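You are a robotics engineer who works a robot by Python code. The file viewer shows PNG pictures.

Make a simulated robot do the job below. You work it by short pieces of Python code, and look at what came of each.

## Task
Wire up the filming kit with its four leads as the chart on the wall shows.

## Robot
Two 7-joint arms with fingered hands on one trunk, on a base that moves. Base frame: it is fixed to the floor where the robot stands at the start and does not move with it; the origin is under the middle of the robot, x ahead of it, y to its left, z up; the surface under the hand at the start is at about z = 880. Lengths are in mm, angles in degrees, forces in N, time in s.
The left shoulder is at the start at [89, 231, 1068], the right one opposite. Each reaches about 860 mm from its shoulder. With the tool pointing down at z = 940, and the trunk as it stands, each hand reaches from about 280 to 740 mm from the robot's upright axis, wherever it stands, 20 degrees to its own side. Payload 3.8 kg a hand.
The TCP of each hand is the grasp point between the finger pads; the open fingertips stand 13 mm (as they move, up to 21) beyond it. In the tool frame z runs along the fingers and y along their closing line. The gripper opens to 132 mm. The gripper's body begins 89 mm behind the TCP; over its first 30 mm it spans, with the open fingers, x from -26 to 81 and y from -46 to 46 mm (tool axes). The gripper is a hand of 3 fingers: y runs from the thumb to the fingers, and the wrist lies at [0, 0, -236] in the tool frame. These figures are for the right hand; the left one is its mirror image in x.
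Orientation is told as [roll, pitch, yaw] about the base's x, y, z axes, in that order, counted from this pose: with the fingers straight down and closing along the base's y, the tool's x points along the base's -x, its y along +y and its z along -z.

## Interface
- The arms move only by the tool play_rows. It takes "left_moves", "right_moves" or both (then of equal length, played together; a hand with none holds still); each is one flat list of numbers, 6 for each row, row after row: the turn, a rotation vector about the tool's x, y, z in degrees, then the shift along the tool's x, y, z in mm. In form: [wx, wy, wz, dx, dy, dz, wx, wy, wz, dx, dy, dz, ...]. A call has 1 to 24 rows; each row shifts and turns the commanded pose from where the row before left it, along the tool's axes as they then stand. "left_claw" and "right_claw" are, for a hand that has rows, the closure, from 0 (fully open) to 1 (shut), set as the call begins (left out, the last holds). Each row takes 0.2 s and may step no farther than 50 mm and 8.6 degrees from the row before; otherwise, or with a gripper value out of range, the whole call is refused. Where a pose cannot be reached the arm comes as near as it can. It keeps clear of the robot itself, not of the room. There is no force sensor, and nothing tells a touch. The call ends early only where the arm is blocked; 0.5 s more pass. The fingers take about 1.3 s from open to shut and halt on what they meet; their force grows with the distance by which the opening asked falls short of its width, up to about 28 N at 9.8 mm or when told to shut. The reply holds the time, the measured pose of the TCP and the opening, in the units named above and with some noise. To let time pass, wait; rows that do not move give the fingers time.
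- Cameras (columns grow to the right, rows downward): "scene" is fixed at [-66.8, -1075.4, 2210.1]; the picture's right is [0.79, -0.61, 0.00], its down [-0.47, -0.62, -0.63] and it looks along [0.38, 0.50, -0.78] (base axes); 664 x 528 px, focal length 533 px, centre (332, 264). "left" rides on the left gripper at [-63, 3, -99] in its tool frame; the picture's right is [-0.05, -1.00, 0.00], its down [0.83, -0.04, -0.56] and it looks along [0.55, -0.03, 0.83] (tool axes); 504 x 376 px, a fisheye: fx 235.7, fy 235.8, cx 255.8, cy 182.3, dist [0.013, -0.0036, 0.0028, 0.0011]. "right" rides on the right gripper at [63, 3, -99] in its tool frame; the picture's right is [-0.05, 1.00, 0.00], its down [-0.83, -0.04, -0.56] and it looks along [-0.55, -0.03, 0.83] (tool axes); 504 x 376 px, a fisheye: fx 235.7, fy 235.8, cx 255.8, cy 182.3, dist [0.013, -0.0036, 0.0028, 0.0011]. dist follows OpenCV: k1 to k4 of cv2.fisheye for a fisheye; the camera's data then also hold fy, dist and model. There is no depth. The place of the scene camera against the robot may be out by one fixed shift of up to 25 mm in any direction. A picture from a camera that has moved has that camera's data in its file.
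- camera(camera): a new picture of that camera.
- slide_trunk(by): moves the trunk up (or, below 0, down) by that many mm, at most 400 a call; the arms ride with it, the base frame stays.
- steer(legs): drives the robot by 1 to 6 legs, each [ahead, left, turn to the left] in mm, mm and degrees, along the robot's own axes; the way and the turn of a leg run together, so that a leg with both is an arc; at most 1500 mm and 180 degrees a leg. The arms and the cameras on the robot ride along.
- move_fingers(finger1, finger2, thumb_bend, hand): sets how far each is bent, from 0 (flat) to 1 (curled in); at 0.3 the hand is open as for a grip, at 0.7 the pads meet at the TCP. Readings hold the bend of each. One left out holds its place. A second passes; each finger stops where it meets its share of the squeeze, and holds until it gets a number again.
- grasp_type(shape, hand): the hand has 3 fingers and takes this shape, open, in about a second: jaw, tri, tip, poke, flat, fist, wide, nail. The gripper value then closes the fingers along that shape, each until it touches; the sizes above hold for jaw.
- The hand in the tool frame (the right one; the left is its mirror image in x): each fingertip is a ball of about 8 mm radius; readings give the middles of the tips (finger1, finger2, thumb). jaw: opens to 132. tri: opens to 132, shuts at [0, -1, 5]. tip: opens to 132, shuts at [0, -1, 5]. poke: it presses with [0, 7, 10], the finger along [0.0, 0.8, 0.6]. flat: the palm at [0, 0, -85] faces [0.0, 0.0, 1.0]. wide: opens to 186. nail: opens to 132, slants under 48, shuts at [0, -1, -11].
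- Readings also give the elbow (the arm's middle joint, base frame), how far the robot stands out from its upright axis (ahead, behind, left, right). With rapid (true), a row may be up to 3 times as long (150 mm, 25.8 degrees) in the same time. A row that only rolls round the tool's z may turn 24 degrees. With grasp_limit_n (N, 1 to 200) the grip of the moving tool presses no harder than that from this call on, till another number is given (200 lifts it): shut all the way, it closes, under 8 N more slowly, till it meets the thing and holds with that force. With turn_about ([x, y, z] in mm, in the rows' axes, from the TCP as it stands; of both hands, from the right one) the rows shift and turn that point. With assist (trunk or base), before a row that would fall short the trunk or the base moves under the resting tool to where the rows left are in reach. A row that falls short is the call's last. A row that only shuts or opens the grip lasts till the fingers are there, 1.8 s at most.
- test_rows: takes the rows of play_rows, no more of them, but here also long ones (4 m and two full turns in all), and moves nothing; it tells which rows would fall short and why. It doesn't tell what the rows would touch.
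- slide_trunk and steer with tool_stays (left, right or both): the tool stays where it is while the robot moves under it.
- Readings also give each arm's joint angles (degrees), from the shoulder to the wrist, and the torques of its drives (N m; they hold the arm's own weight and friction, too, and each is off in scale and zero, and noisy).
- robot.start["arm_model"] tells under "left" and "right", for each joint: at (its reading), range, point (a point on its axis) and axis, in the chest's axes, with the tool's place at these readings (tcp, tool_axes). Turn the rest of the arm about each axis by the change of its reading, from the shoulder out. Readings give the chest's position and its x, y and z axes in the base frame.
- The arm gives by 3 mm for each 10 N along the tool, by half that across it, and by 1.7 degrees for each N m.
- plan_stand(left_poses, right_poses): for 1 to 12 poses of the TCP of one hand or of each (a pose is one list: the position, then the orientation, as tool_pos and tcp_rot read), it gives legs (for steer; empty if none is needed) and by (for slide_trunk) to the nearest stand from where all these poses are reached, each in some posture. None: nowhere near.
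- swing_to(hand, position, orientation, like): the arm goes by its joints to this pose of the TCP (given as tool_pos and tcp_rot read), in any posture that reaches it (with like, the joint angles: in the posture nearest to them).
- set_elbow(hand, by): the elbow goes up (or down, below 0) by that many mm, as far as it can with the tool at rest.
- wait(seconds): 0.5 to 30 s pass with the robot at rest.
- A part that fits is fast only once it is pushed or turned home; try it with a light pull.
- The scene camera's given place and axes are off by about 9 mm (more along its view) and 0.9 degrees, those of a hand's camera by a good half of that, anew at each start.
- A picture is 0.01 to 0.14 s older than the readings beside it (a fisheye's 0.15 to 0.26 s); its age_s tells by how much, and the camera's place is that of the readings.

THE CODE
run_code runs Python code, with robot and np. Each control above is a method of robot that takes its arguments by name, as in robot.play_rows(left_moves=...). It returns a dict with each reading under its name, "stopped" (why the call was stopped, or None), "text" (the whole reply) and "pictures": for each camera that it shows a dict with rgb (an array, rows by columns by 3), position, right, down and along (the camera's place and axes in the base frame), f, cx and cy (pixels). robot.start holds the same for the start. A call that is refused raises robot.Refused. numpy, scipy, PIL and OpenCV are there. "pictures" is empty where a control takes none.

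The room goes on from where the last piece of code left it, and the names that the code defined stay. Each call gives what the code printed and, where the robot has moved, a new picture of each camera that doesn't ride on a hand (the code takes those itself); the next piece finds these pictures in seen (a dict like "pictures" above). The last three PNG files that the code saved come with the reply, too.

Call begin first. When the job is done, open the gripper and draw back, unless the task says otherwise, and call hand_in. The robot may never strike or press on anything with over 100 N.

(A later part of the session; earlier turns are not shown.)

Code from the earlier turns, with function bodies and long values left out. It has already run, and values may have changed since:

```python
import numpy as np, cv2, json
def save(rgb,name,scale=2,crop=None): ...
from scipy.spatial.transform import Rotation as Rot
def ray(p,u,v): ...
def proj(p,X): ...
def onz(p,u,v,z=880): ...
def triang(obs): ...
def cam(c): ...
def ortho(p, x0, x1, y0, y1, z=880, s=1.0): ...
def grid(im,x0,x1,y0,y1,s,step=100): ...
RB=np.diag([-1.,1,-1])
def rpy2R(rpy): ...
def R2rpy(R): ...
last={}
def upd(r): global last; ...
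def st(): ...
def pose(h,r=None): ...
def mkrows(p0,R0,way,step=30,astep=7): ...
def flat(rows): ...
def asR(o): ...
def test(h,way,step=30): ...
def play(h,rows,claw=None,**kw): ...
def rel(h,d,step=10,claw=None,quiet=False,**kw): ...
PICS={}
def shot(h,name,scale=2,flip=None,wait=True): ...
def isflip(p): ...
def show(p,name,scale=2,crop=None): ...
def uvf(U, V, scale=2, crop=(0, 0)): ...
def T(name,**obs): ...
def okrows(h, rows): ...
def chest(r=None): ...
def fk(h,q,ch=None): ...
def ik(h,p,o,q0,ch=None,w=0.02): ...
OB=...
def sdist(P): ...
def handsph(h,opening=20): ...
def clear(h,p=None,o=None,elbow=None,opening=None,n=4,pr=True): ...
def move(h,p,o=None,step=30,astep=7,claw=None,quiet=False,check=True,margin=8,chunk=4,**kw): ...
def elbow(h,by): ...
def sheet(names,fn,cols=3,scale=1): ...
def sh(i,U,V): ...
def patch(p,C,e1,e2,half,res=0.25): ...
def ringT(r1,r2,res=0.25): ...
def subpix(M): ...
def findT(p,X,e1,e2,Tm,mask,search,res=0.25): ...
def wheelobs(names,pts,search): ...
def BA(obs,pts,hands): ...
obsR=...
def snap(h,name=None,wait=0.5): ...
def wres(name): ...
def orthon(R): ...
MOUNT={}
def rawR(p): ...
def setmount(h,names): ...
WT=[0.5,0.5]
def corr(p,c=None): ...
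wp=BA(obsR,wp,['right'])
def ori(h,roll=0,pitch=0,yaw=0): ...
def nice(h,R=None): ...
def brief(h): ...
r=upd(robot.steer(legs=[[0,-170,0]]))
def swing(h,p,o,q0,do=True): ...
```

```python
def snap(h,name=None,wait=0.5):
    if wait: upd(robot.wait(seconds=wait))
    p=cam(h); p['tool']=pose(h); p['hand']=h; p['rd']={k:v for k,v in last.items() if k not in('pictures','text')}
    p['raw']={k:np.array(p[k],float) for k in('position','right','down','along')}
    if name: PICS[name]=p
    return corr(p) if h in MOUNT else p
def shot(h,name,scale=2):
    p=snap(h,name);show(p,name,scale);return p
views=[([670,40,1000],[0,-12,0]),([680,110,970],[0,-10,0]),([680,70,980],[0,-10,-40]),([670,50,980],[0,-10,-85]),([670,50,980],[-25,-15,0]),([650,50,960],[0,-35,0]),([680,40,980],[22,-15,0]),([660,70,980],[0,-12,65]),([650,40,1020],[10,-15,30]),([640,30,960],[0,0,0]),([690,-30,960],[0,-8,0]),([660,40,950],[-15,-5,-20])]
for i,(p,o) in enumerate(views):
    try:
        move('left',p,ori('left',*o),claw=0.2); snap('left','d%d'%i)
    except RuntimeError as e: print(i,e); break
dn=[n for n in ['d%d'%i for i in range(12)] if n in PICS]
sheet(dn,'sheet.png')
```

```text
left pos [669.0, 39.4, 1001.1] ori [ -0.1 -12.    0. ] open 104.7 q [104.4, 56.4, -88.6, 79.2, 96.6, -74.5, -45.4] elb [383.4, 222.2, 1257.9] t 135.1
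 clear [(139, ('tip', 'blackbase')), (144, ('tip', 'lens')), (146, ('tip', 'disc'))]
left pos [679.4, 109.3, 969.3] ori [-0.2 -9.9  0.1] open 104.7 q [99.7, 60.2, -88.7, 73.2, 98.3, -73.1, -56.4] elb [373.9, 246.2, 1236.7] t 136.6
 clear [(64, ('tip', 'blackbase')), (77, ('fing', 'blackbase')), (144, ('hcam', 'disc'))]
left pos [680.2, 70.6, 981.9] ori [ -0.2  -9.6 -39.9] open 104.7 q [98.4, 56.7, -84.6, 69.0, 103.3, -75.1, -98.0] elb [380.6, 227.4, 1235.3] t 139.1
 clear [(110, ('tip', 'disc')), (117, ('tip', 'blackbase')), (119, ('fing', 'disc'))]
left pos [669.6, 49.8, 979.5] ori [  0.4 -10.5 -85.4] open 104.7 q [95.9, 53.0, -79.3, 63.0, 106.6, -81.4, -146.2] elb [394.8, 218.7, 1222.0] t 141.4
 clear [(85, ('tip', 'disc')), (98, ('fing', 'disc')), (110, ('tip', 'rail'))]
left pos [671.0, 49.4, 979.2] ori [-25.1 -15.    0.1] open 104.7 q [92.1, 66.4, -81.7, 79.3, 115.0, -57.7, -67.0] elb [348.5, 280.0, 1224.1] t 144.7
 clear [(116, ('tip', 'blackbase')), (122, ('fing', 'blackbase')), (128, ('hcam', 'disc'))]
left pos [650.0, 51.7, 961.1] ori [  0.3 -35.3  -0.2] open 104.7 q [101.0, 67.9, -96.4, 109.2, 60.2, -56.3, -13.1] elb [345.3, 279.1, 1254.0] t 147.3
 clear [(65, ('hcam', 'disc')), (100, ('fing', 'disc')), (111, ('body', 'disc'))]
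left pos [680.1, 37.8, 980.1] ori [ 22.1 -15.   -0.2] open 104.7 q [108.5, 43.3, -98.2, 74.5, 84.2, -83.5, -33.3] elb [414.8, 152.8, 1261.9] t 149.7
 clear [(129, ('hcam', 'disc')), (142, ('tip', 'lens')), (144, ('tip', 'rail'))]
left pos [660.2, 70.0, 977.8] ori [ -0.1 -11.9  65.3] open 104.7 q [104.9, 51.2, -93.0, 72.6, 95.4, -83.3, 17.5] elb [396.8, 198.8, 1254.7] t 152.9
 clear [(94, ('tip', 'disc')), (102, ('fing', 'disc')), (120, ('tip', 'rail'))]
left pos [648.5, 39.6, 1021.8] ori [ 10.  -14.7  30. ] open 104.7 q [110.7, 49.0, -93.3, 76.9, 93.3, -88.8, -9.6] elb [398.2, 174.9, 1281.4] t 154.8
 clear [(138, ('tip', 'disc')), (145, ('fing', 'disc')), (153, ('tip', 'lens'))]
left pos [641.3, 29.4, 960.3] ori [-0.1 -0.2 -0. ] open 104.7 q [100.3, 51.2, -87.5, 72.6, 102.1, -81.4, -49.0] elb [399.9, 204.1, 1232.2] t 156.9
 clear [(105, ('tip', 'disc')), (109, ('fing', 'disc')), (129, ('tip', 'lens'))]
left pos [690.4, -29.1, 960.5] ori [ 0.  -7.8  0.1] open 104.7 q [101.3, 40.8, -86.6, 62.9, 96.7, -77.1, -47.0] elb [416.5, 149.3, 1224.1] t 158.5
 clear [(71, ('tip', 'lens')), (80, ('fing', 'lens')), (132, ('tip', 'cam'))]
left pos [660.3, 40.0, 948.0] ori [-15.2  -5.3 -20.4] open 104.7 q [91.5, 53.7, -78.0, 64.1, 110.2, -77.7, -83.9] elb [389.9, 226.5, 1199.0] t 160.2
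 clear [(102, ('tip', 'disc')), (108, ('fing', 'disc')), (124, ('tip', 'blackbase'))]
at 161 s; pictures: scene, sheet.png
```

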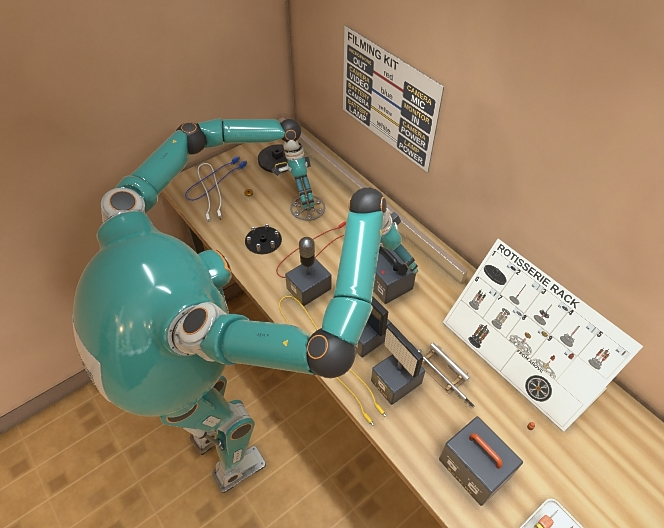

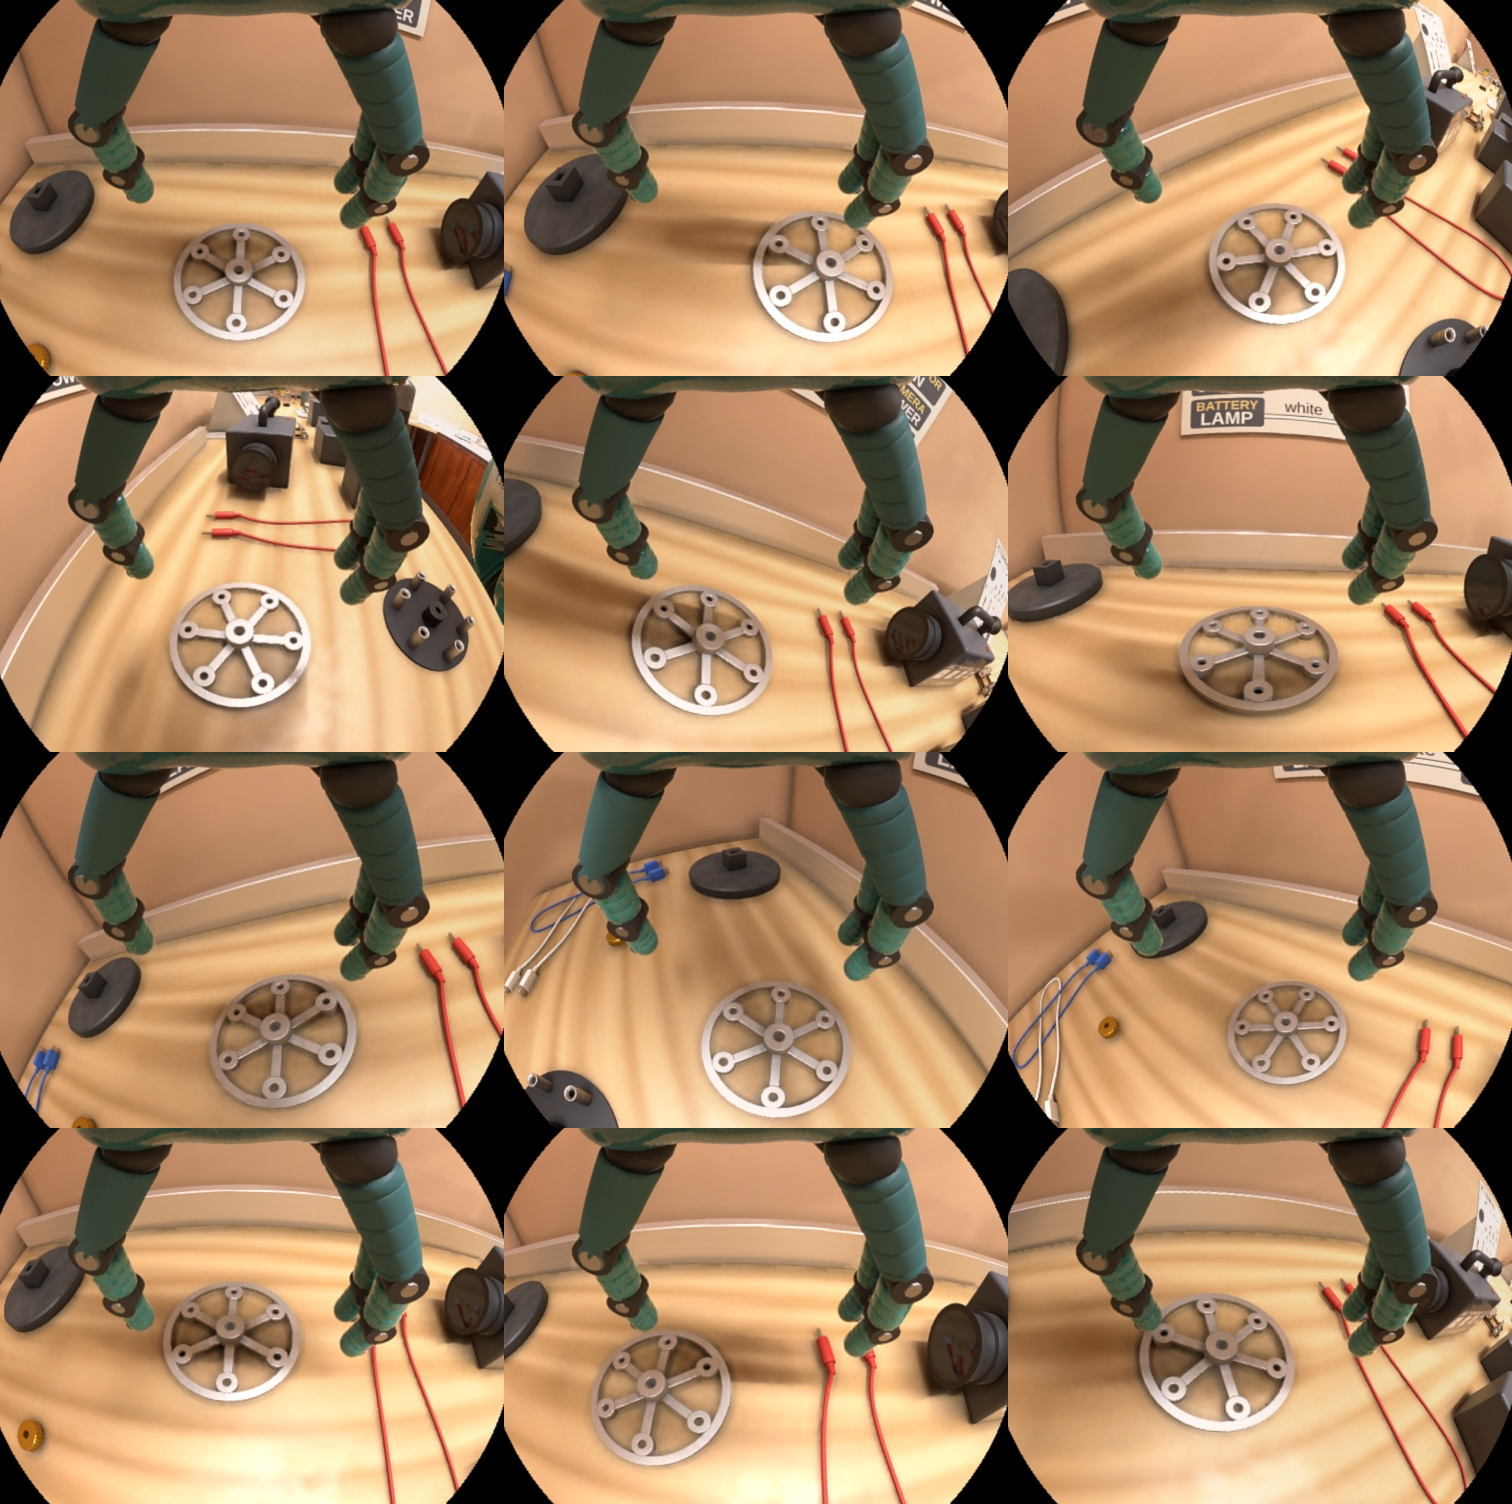

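```python
setmount('left',dn);print(MOUNT['left'][0])
wpl=wp.copy()
for srch in(10,4,2):
    obsL=wheelobs(dn,wpl,srch);wpl=BA(obsL,wpl,['left'])
print(wpl-wp)
wp=BA(obsR+obsL,wp,['right','left']);print(wp)
def C(n): return corr(PICS[n])
def topv(n,x0,x1,y0,y1,z,s=4,step=10):
    im=ortho(C(n) if isinstance(n,str) else n,x0,x1,y0,y1,z,s).copy()
    ov=im.copy()
    for x in range(int(np.ceil(x0/step))*step,int(x1)+1,step):
        r=int(round((x1-x)*s)); cv2.line(ov,(0,r),(im.shape[1],r),(0,200,255),1)
    for y in range(int(np.ceil(y0/step))*step,int(y1)+1,step):
        c=int(round((y1-y)*s)); cv2.line(ov,(c,0),(c,im.shape[0]),(0,200,255),1)
    im=cv2.addWeighted(im,0.7,ov,0.3,0)
    k=max(1,int(np.ceil(38/(step*s))))
    for x in range(int(np.ceil(x0/step/k))*step*k,int(x1)+1,step*k): cv2.putText(im,str(x),(2,int((x1-x)*s)+4),0,0.4,(0,0,200),1)
    for y in range(int(np.ceil(y0/step/k))*step*k,int(y1)+1,step*k): cv2.putText(im,str(y),(int((y1-y)*s)-14,12),0,0.4,(0,0,200),1)
    return im
ims=[topv(n,660,760,-155,-75,886,5) for n in['c10','c7','d3','d10','c1','d6']]
save(np.vstack([np.hstack(ims[:3]),np.hstack(ims[3:])]),'red.png',1)
```

```text
[-62.4   3.1 -98.3]
n 79 rms 0.4662185226454129 {'left': [-2.93, -5.99, -7.57, -0.09, 0.34, -0.05]} sd [0.58, 0.64, 0.32, 0.18, 0.16, 0.09]
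{'d0': [0.53, -0.51], 'd1': [-0.15, 0.35], 'd2': [-0.7, -0.14], 'd3': [0.39, -0.03], 'd4': [0.15, 0.62], 'd5': [-2.15, 0.08], 'd6': [0.18, -0.63], 'd7': [0.07, 0.01], 'd8': [0.1, 0.52], 'd9': [-0.17, -0.23], 'd10': [-0.43, -0.4], 'd11': [0.06, 0.34]}
n 83 rms 0.5156481843424575 {'left': [-3.4, -6.08, -7.82, -0.17, 0.46, -0.02]} sd [0.66, 0.72, 0.35, 0.2, 0.18, 0.1]
{'d0': [0.55, -0.48], 'd1': [-0.15, 0.4], 'd2': [-0.68, -0.13], 'd3': [0.42, -0.02], 'd4': [0.05, 0.71], 'd5': [-1.64, -0.42], 'd6': [0.42, -0.56], 'd7': [0.11, 0.11], 'd8': [0.1, 0.54], 'd9': [-0.1, -0.22], 'd10': [-0.34, -0.31], 'd11': [0.09, 0.39]}
n 83 rms 0.5156405116977154 {'left': [-3.39, -6.08, -7.83, -0.17, 0.46, -0.02]} sd [0.66, 0.72, 0.35, 0.2, 0.18, 0.1]
{'d0': [0.55, -0.48], 'd1': [-0.14, 0.4], 'd2': [-0.68, -0.13], 'd3': [0.42, -0.02], 'd4': [0.05, 0.71], 'd5': [-1.65, -0.42], 'd6': [0.43, -0.55], 'd7': [0.11, 0.11], 'd8': [0.1, 0.54], 'd9': [-0.1, -0.22], 'd10': [-0.34, -0.3], 'd11': [0.09, 0.39]}
[[-0.4 -0.2 -0.3]
 [-0.3  0.3 -0.4]
 [ 0.1 -0.  -0.4]
 [ 0.1 -0.4 -0.7]
 [-0.5 -0.6 -0.5]
 [-0.8 -0.5 -0. ]
 [-0.8  0.1  0. ]]
n 161 rms 0.5694101595795568 {'right': [0.02, 2.99, 8.07, -0.06, -0.06, 0.38], 'left': [-2.6, -5.65, -7.67, -0.09, 0.23, 0.01]} sd [0.55, 0.55, 0.32, 0.16, 0.15, 0.09, 0.67, 0.72, 0.32, 0.2, 0.18, 0.1]
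{'c0': [-0.1, 1.15], 'c1': [0.03, 0.37], 'c2': [0.44, -0.43], 'c3': [-0.08, 0.32], 'c4': [-1.07, -0.6], 'c5': [1.11, 0.66], 'c6': [-0.07, -1.31], 'c7': [-0.11, -0.02], 'c8': [-0.1, 0.56], 'c9': [0.02, -0.43], 'c10': [-0.35, -0.06], 'b1': [0.39, -0.33], 'd0': [0.61, -0.44], 'd1': [-0.15, 0.55], 'd2': [-0.54, -0.12], 'd3': [0.58, -0.21], 'd4': [0.0, 0.67], 'd5': [-1.75, -0.39], 'd6': [0.39, -0.48], 'd7': [-0.21, 0.13], 'd8': [0.16, 0.68], 'd9': [0.01, -0.16], 'd10': [-0.25, -0.45], 'd11': [0.11, 0.35]}
[[675.2  44.4 895.8]
 [721.1  45.4 886.6]
 [699.    5.3 886.7]
 [653.2   4.4 886.9]
 [629.4  43.5 887. ]
 [651.5  83.6 886.6]
 [697.4  84.7 886.5]]
at 161 s; pictures: red.png
```

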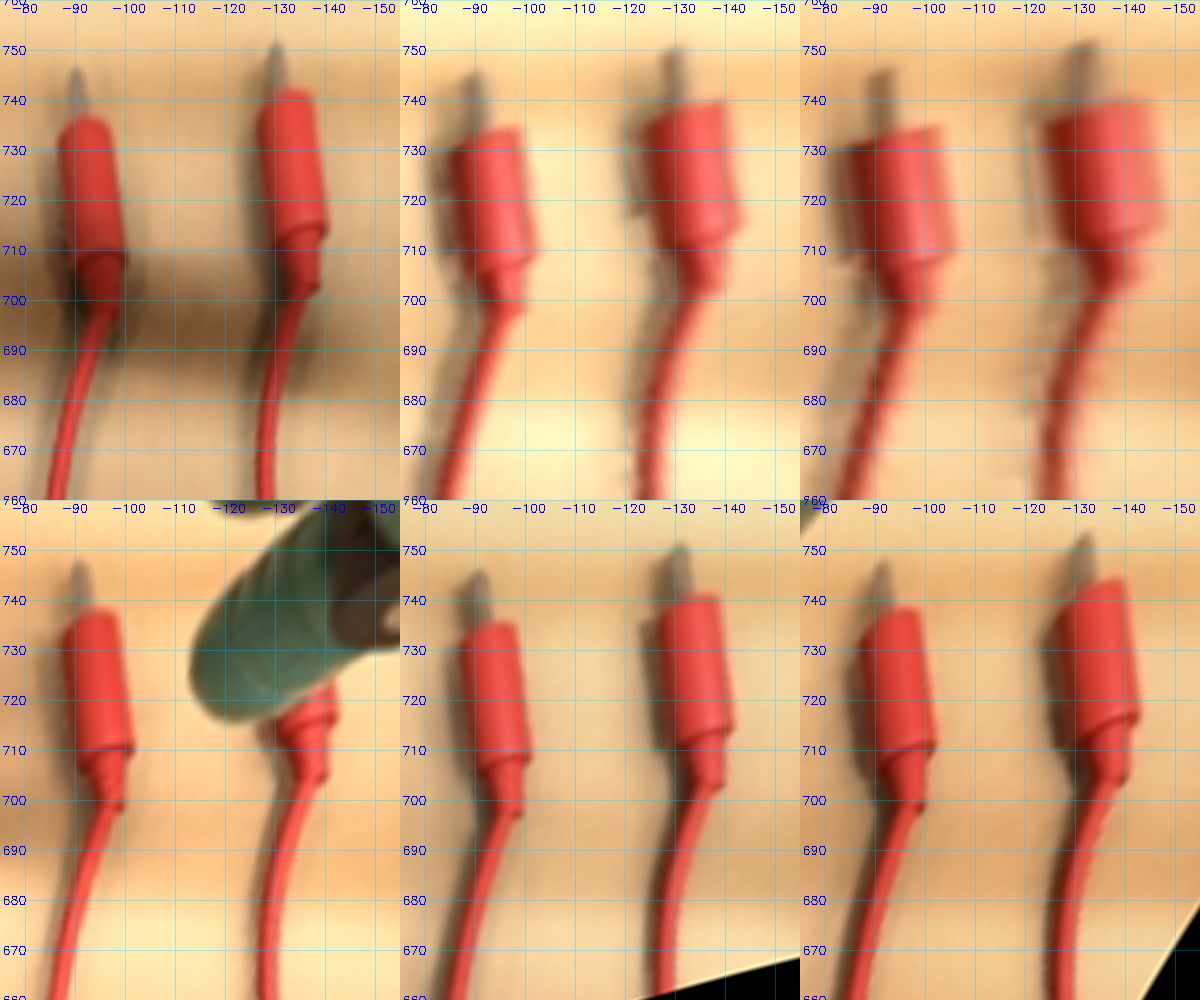

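```python
ims=[topv(n,280,700,130,530,883,1.7,50) for n in['l0','l1']]
save(np.hstack(ims),'bw.png',1)
move('left',[600,60,1060],ori('left',0,-10,0))
p=[540,270,1050];o=ori('left',10,0,20)
print(ik('left',np.array(p),o,last['left_joint angles']))
move('left',p,o);shot('left','e0')
```

```text
left pos [600.6, 59.1, 1060.6] ori [  0.  -10.    0.3] open 104.7 q [106.1, 67.5, -81.8, 94.5, 98.9, -83.6, -40.0] elb [343.3, 266.7, 1281.2] t 162.1
 clear [(138, ('tip', 'disc')), (151, ('fing', 'disc')), (171, ('upper', 'wallL'))]
(array([107.7,  84.4, -94.1,  88.5, 101.3, -93.4, -45.8]), np.float64(0.0005178366316763478), array([ 270.9,  327.5, 1292. ]))
left pos [538.6, 270.8, 1050.0] ori [10.3  0.1 19.8] open 104.7 q [102.7, 84.5, -87.3, 88.5, 99.2, -95.9, -45.8] elb [273.3, 331.2, 1279.9] t 164.7
 clear [(107, ('upper', 'wallL')), (111, ('forearm', 'wallL')), (133, ('tip', 'blackbase'))]
at 165 s; pictures: scene, bw.png, e0.png
```

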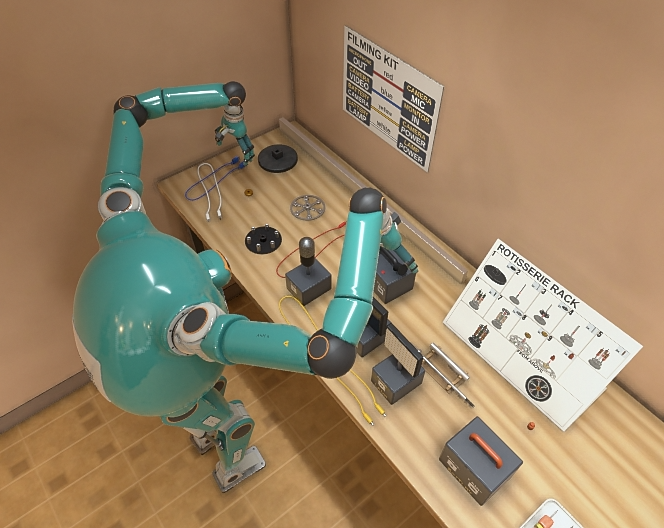

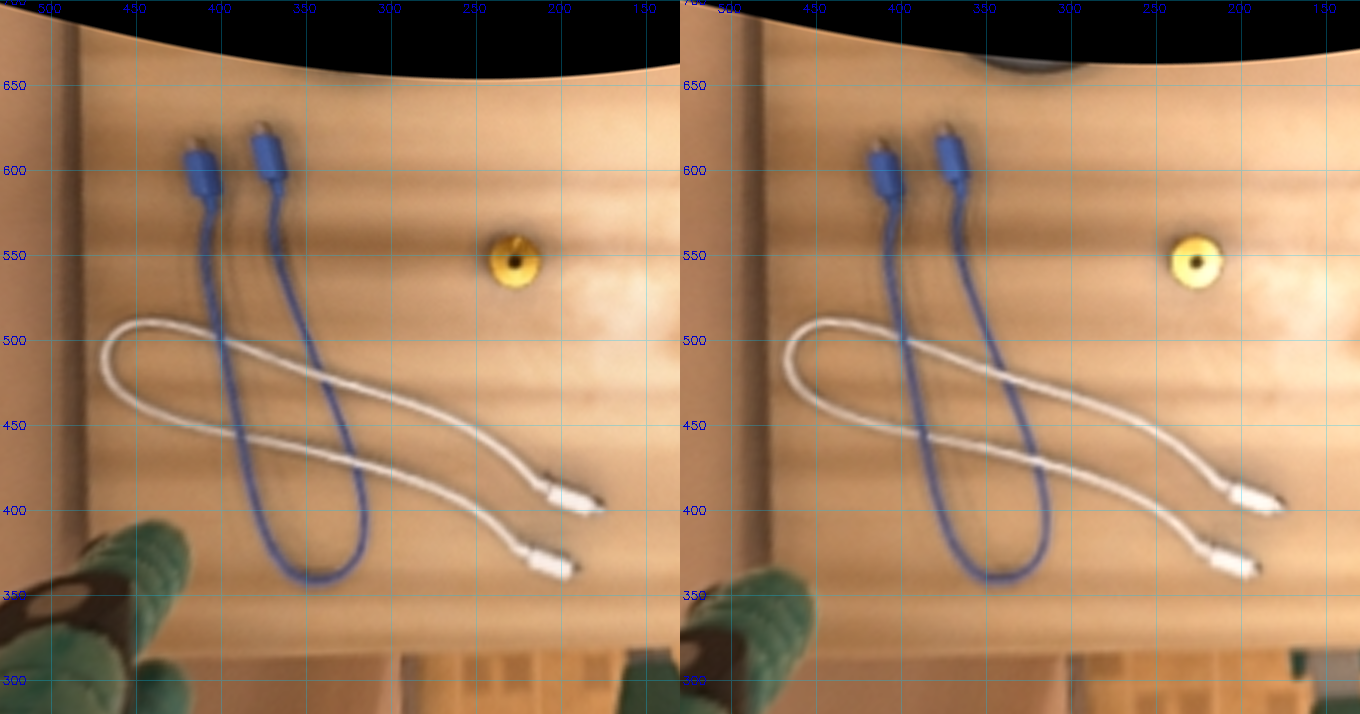

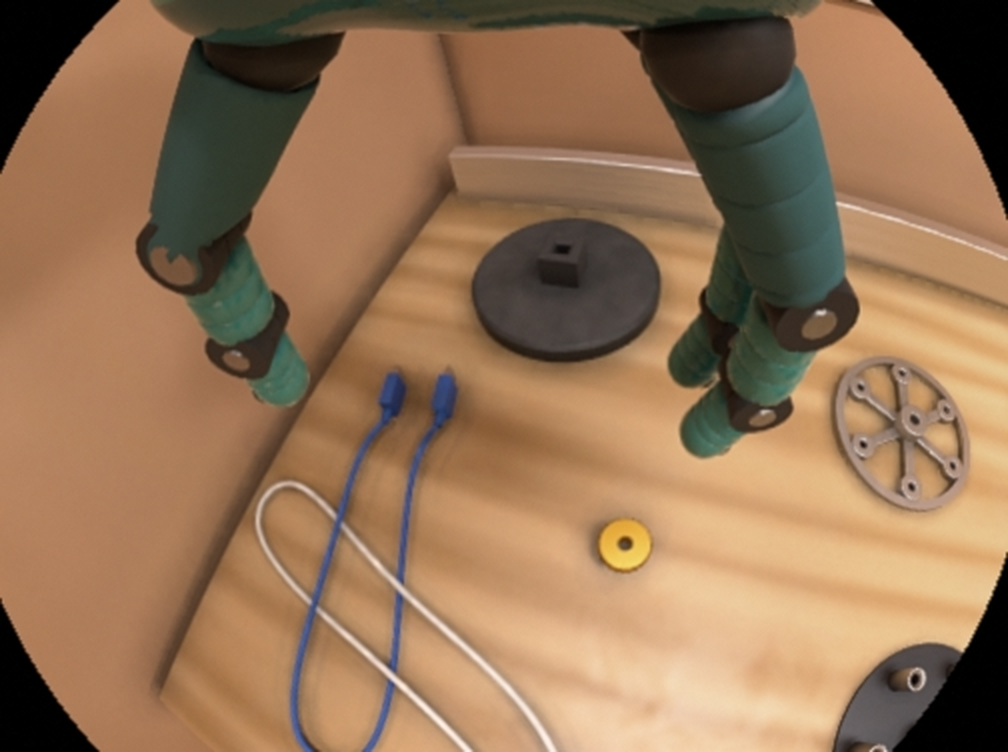

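```python
move('left',[600,370,945],ori('left',5,0,12),claw=0.3);shot('left','e1')
move('left',[560,300,990],ori('left',5,0,12))
move('left',[620,370,950],ori('left',15,-5,70));shot('left','e2')
```

```text
left pos [599.4, 370.2, 947.2] ori [ 4.5  0.1 12.3] open 91.4 q [88.2, 74.9, -88.2, 56.4, 102.0, -81.4, -78.4] elb [310.3, 315.6, 1224.3] t 167.4
 clear [(28, ('tip', 'blackbase')), (36, ('fing', 'blackbase')), (48, ('tip', 'wallL'))]
left pos [560.0, 301.2, 987.3] ori [ 5.3 -0.1 11.9] open 91.4 q [95.3, 84.3, -89.1, 82.5, 100.2, -84.1, -60.7] elb [273.8, 336.3, 1260.2] t 169.2
 clear [(83, ('tip', 'blackbase')), (92, ('fing', 'blackbase')), (102, ('upper', 'wallL'))]
Traceback (most recent call last):
  File "code28", line 4, in <module>
    move('left',[620,370,950],ori('left',15,-5,70));shot('left','e2')
    ~~~~^^^^^^^^^^^^^^^^^^^^^^^^^^^^^^^^^^^^^^^^^^^
  File "code15", line 13, in move
    if b[0][0]<margin: raise RuntimeError('hand too near at t=%.1f %s'%(t,b))
                       ^^^^^^^^^^^^^^^^^^^^^^^^^^^^^^^^^^^^^^^^^^^^^^^^^^^^^^
RuntimeError: hand too near at t=0.9 [(2, ('tip', 'blackbase')), (17, ('fing', 'blackbase')), (91, ('tip', 'wallL')), (96, ('fing', 'wallL'))]
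at 169 s; pictures: scene, e1.png
```

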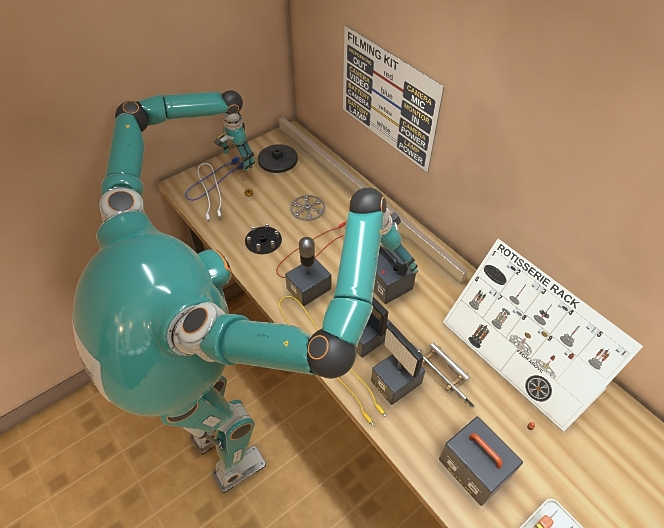

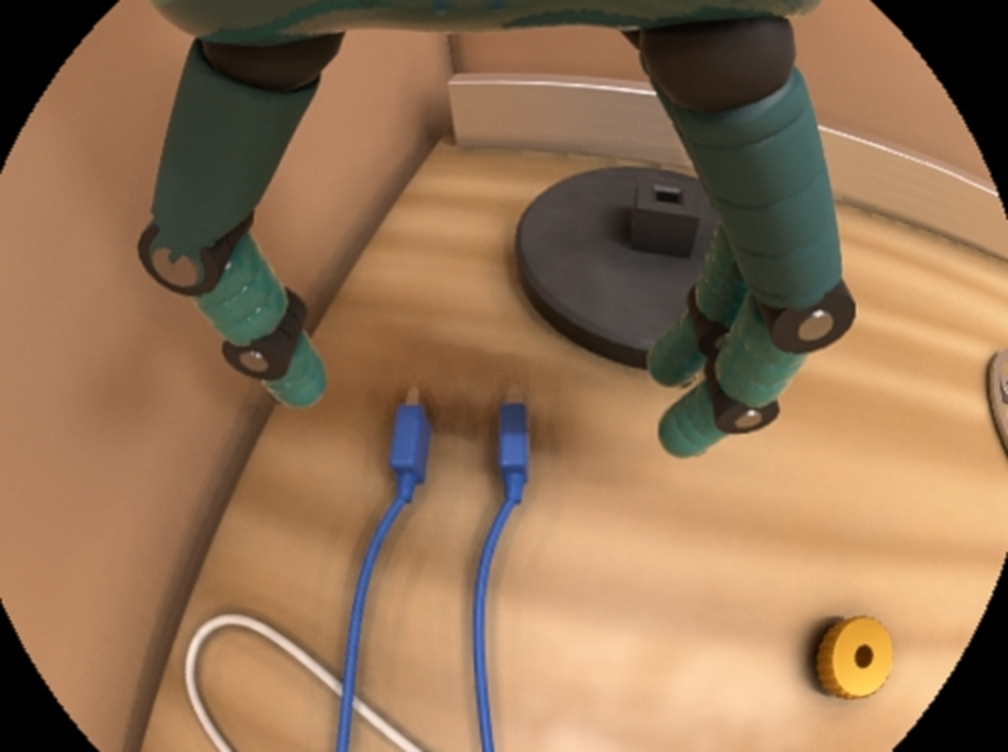

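```python
move('left',[610,370,965],ori('left',15,-8,70));p=snap('left','e2')
move('left',[500,250,1020],ori('left',0,0,0))
move('left',[400,190,945],ori('left',0,5,0));p=snap('left','e3')
move('left',[390,190,945],ori('left',0,0,-75));p=snap('left','e4')
show(p,'e4',2);show(PICS['e3'],'e3',2);show(PICS['e2'],'e2',2)
```

```text
left pos [612.2, 368.2, 967.1] ori [15.  -8.2 69.8] open 91.4 q [94.3, 62.0, -94.3, 38.5, 97.3, -93.4, -24.3] elb [366.7, 258.3, 1217.2] t 172.2
 clear [(14, ('tip', 'blackbase')), (29, ('fing', 'blackbase')), (93, ('tip', 'wallL'))]
left pos [500.8, 249.8, 1019.4] ori [-0.   0.4  0.1] open 91.4 q [99.0, 94.5, -87.2, 101.2, 105.6, -84.6, -63.6] elb [223.8, 357.6, 1278.7] t 176.2
 clear [(80, ('upper', 'wallL')), (84, ('forearm', 'wallL')), (153, ('tip', 'disc'))]
left pos [399.7, 188.6, 944.4] ori [-0.2  4.5  0.2] open 91.4 q [91.4, 99.5, -89.2, 126.2, 99.9, -75.4, -45.9] elb [191.5, 370.4, 1267.4] t 178.0
 clear [(63, ('tip', 'disc')), (68, ('upper', 'wallL')), (72, ('forearm', 'wallL'))]
left pos [390.2, 192.0, 945.7] ori [ -0.1   0.  -75.3] open 91.4 q [86.7, 103.7, -84.5, 131.5, 96.1, -72.5, -119.4] elb [170.6, 374.3, 1269.8] t 185.1
 clear [(64, ('upper', 'wallL')), (68, ('forearm', 'wallL')), (124, ('tip', 'disc'))]
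at 186 s; pictures: scene, e4.png, e3.png, e2.png
```

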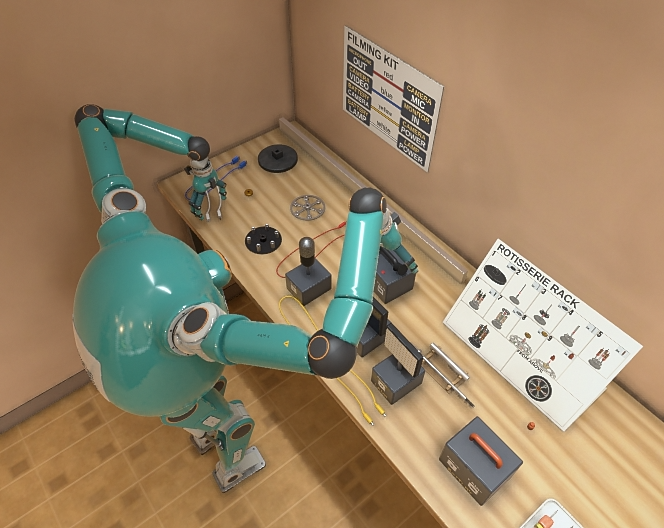

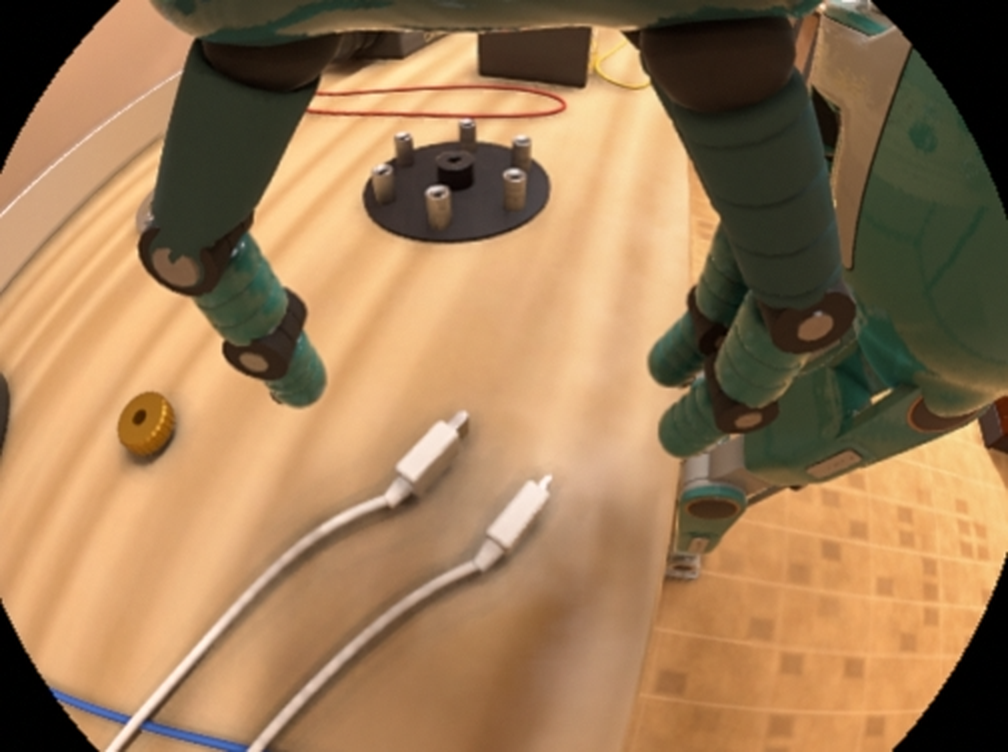

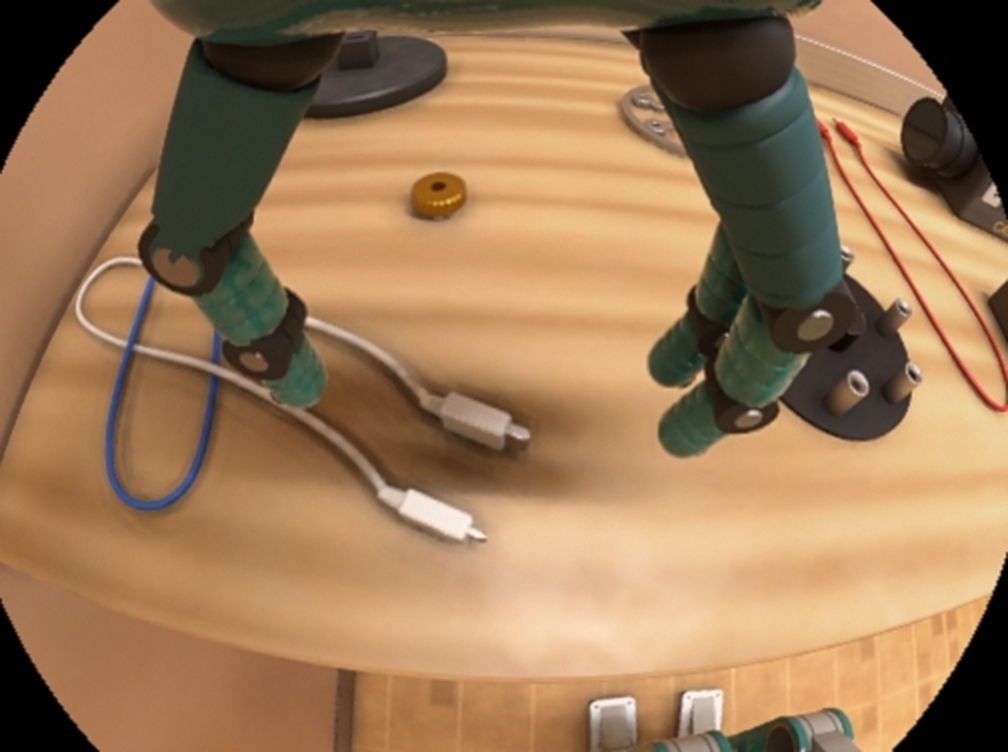

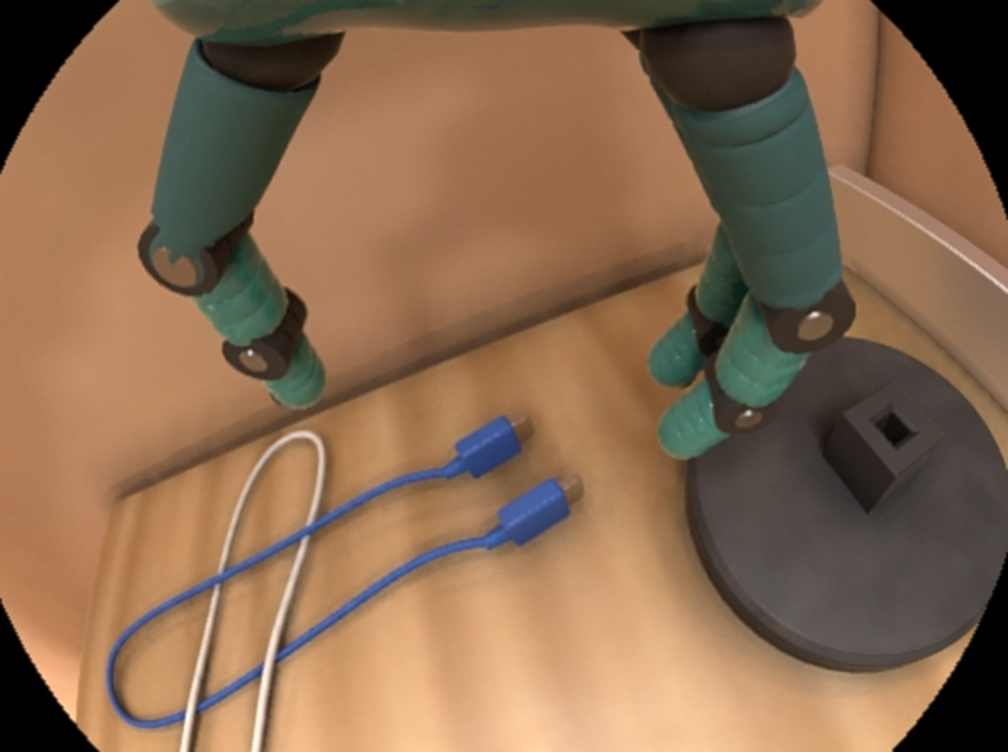

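```python
move('left',[480,120,1100],ori('left',0,-5,-20))
ims=[topv('e1',560,650,350,440,891,5),topv('e2',560,650,350,440,891,5),topv('e3',345,435,160,250,887,5),topv('e4',345,435,160,250,887,5)]
save(np.vstack([np.hstack(ims[:2]),np.hstack(ims[2:])]),'m.png',1.3)
for n in['e1','e2','e3','e4']:print(C(n)['position'])
```

```text
left pos [479.4, 119.2, 1100.1] ori [ -0.3  -5.1 -20. ] open 91.4 q [105.7, 87.8, -76.4, 114.0, 109.6, -90.0, -60.0] elb [250.4, 337.6, 1303.4] t 190.1
 clear [(100, ('upper', 'wallL')), (104, ('forearm', 'wallL')), (162, ('tip', 'disc'))]
[ 533.   341.  1048.1]
[ 613.1  278.2 1052.3]
[ 337.   183.  1051.6]
[ 366.7  259.  1047.4]
at 190 s; pictures: scene, m.png
```

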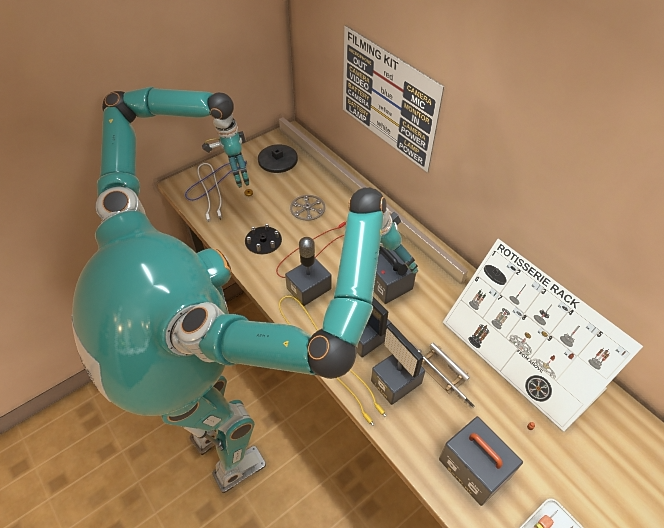

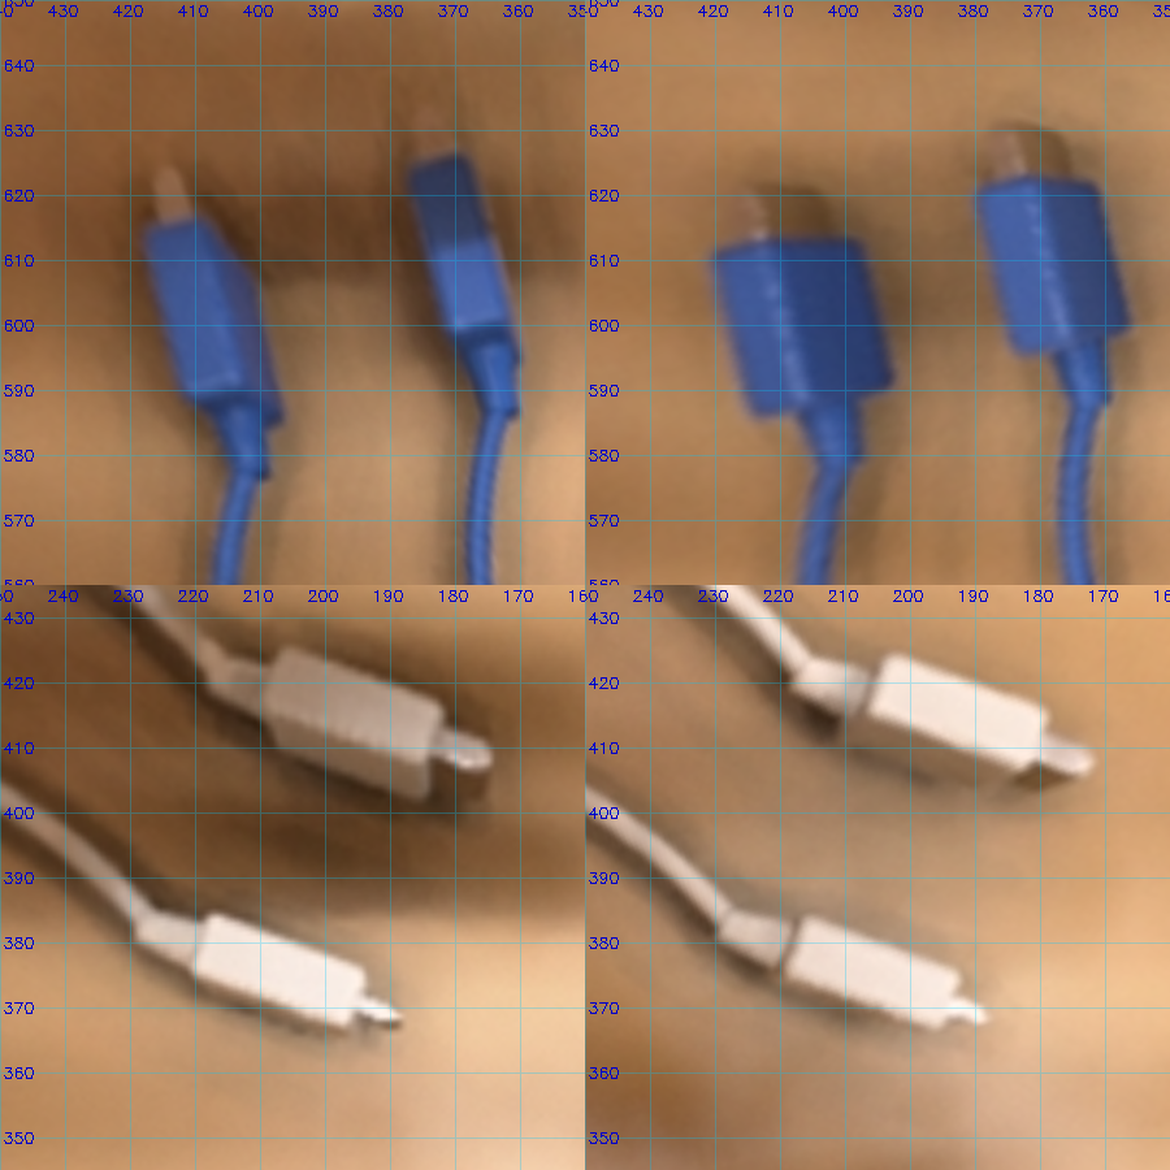

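```python
def T(name,**obs):
    X,res=triang([(C(k),*uvf(*v)) for k,v in obs.items()])
    print(name,X,res);return X
T('MIC',a1=(419,400),a2=(390,521),a3=(355,401))
T('POWER',a1=(513,400),a2=(513,525),a3=(450,399))
T('micOUT',a1=(370,614),a3=(244,561),r0=(1007-413,751-459))
T('monIN',a1=(637,559),a3=(573,518))
T('lamp',a1=(860,542),a3=(865,497))
T('cam top front left',a1=(388,355),a2=(341,487),a3=(324,349))
T('screen top left front',a1=(577,360),a2=(620,695),a3=(469,245))
T('screen top left back',a1=(577,342),a2=(617,652))
T('mic top',a1=(312,380),a2=(205,735))
move('right',[590,-400,1150],[0,0,0],claw=0.3);shot('right','f0')
move('right',[600,-330,1060],[0,0,0],claw=0.5);shot('right','f1')
```

```text
MIC [ 633.7 -264.8  924.1] [0.8 0.7 0.5]
POWER [ 626.5 -354.7  924.6] [1.1 0.5 0.7]
micOUT [ 421.8 -242.2  923.8] [0.4 0.3 0.2]
monIN [ 453.8 -432.4  922.9] [0. 0.]
lamp [ 429.8 -639.5  922. ] [0.5 0.5]
cam top front left [ 636.7 -242.5  976.6] [1.6 1.3 1.1]
screen top left front [ 497.4 -379.1 1073.6] [1.5 0.3 1.5]
screen top left back [ 513.  -380.2 1074.2] [0.3 0.3]
mic top [ 479.6 -238.  1084.8] [3. 3.]
right pos [589.9, -399.5, 1149.6] ori [-0.1  0.1  0.1] open 90.2 q [113.2, 61.8, -79.8, 76.8, 109.5, -101.5, -49.2] elb [353.8, -568.8, 1317.8] t 191.6
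 clear [(95, ('tip', 'screen')), (105, ('fing', 'screen')), (124, ('tip', 'mic'))]
right pos [600.5, -329.5, 1058.3] ori [-0.1  0.   0.1] open 64.1 q [106.8, 53.1, -81.8, 79.9, 105.6, -91.3, -40.8] elb [384.0, -536.6, 1283.6] t 193.4
 clear [(56, ('tip', 'camhandle')), (66, ('fing', 'camhandle')), (71, ('tip', 'cam'))]
at 194 s; pictures: scene, f0.png, f1.png
```

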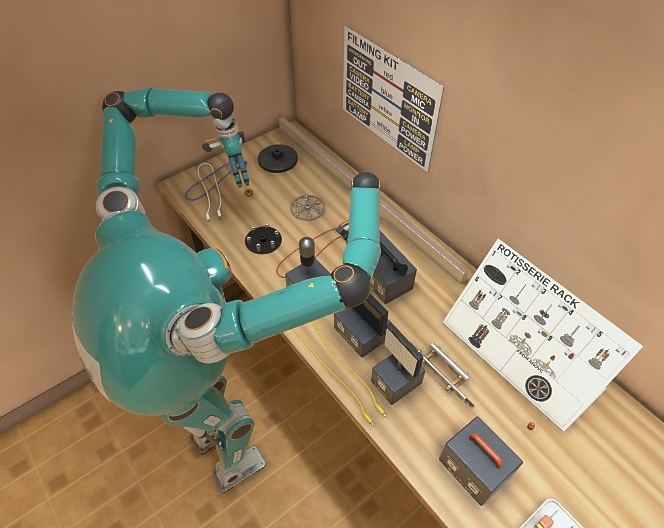

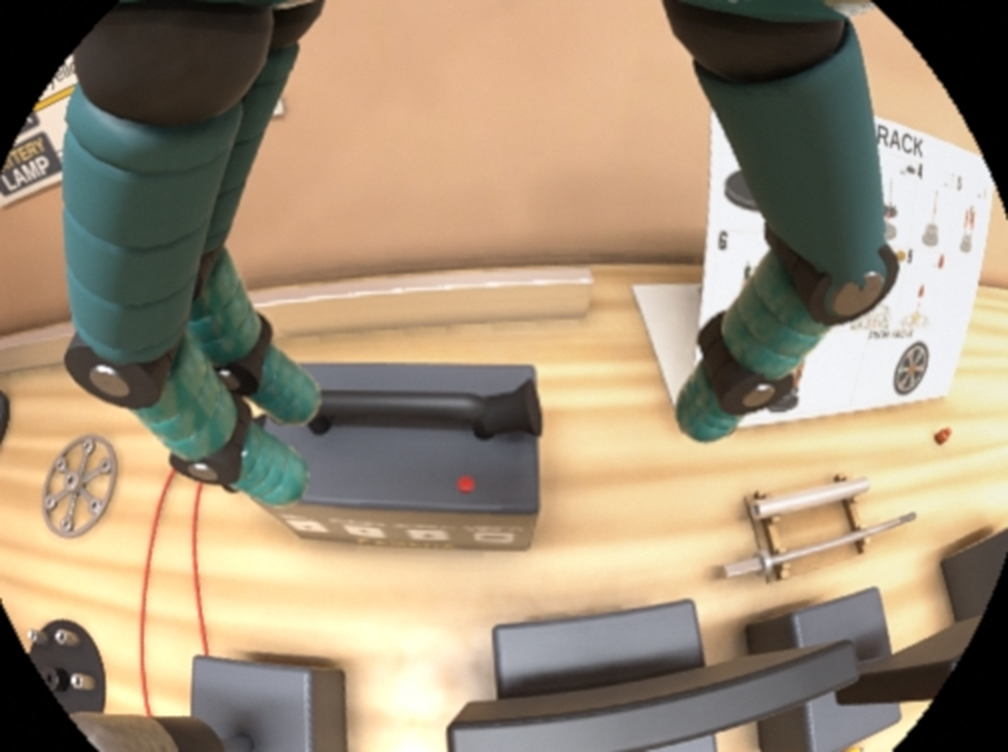

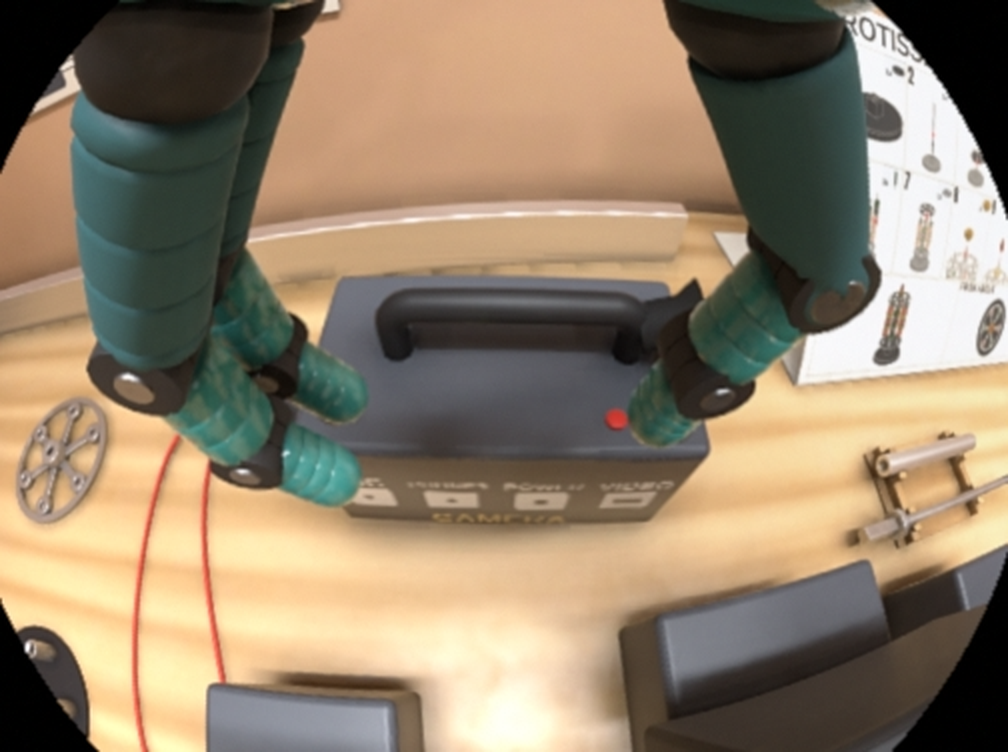

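```python
a=topv('f0',400,760,-720,-170,951,1.35,20);b=topv('a2',400,760,-720,-170,951,1.35,20)
c=topv('f0',400,760,-720,-170,976,1.35,20);d=topv('a2',400,760,-720,-170,1074,1.35,20)
save(np.vstack([np.hstack([a,b]),np.hstack([c,d])]),'m.png',1)
a=topv('f1',500,760,-540,-190,951,2.1,20);b=topv('f1',500,760,-540,-190,976,2.1,20)
c=topv('f0',440,600,-720,-370,1074,2.1,20);d=topv('a1',440,600,-720,-370,1074,2.1,20)
save(np.vstack([np.hstack([a,b]),np.hstack([c,d])]),'m2.png',1)
```

```text
at 194 s; pictures: m.png, m2.png
```

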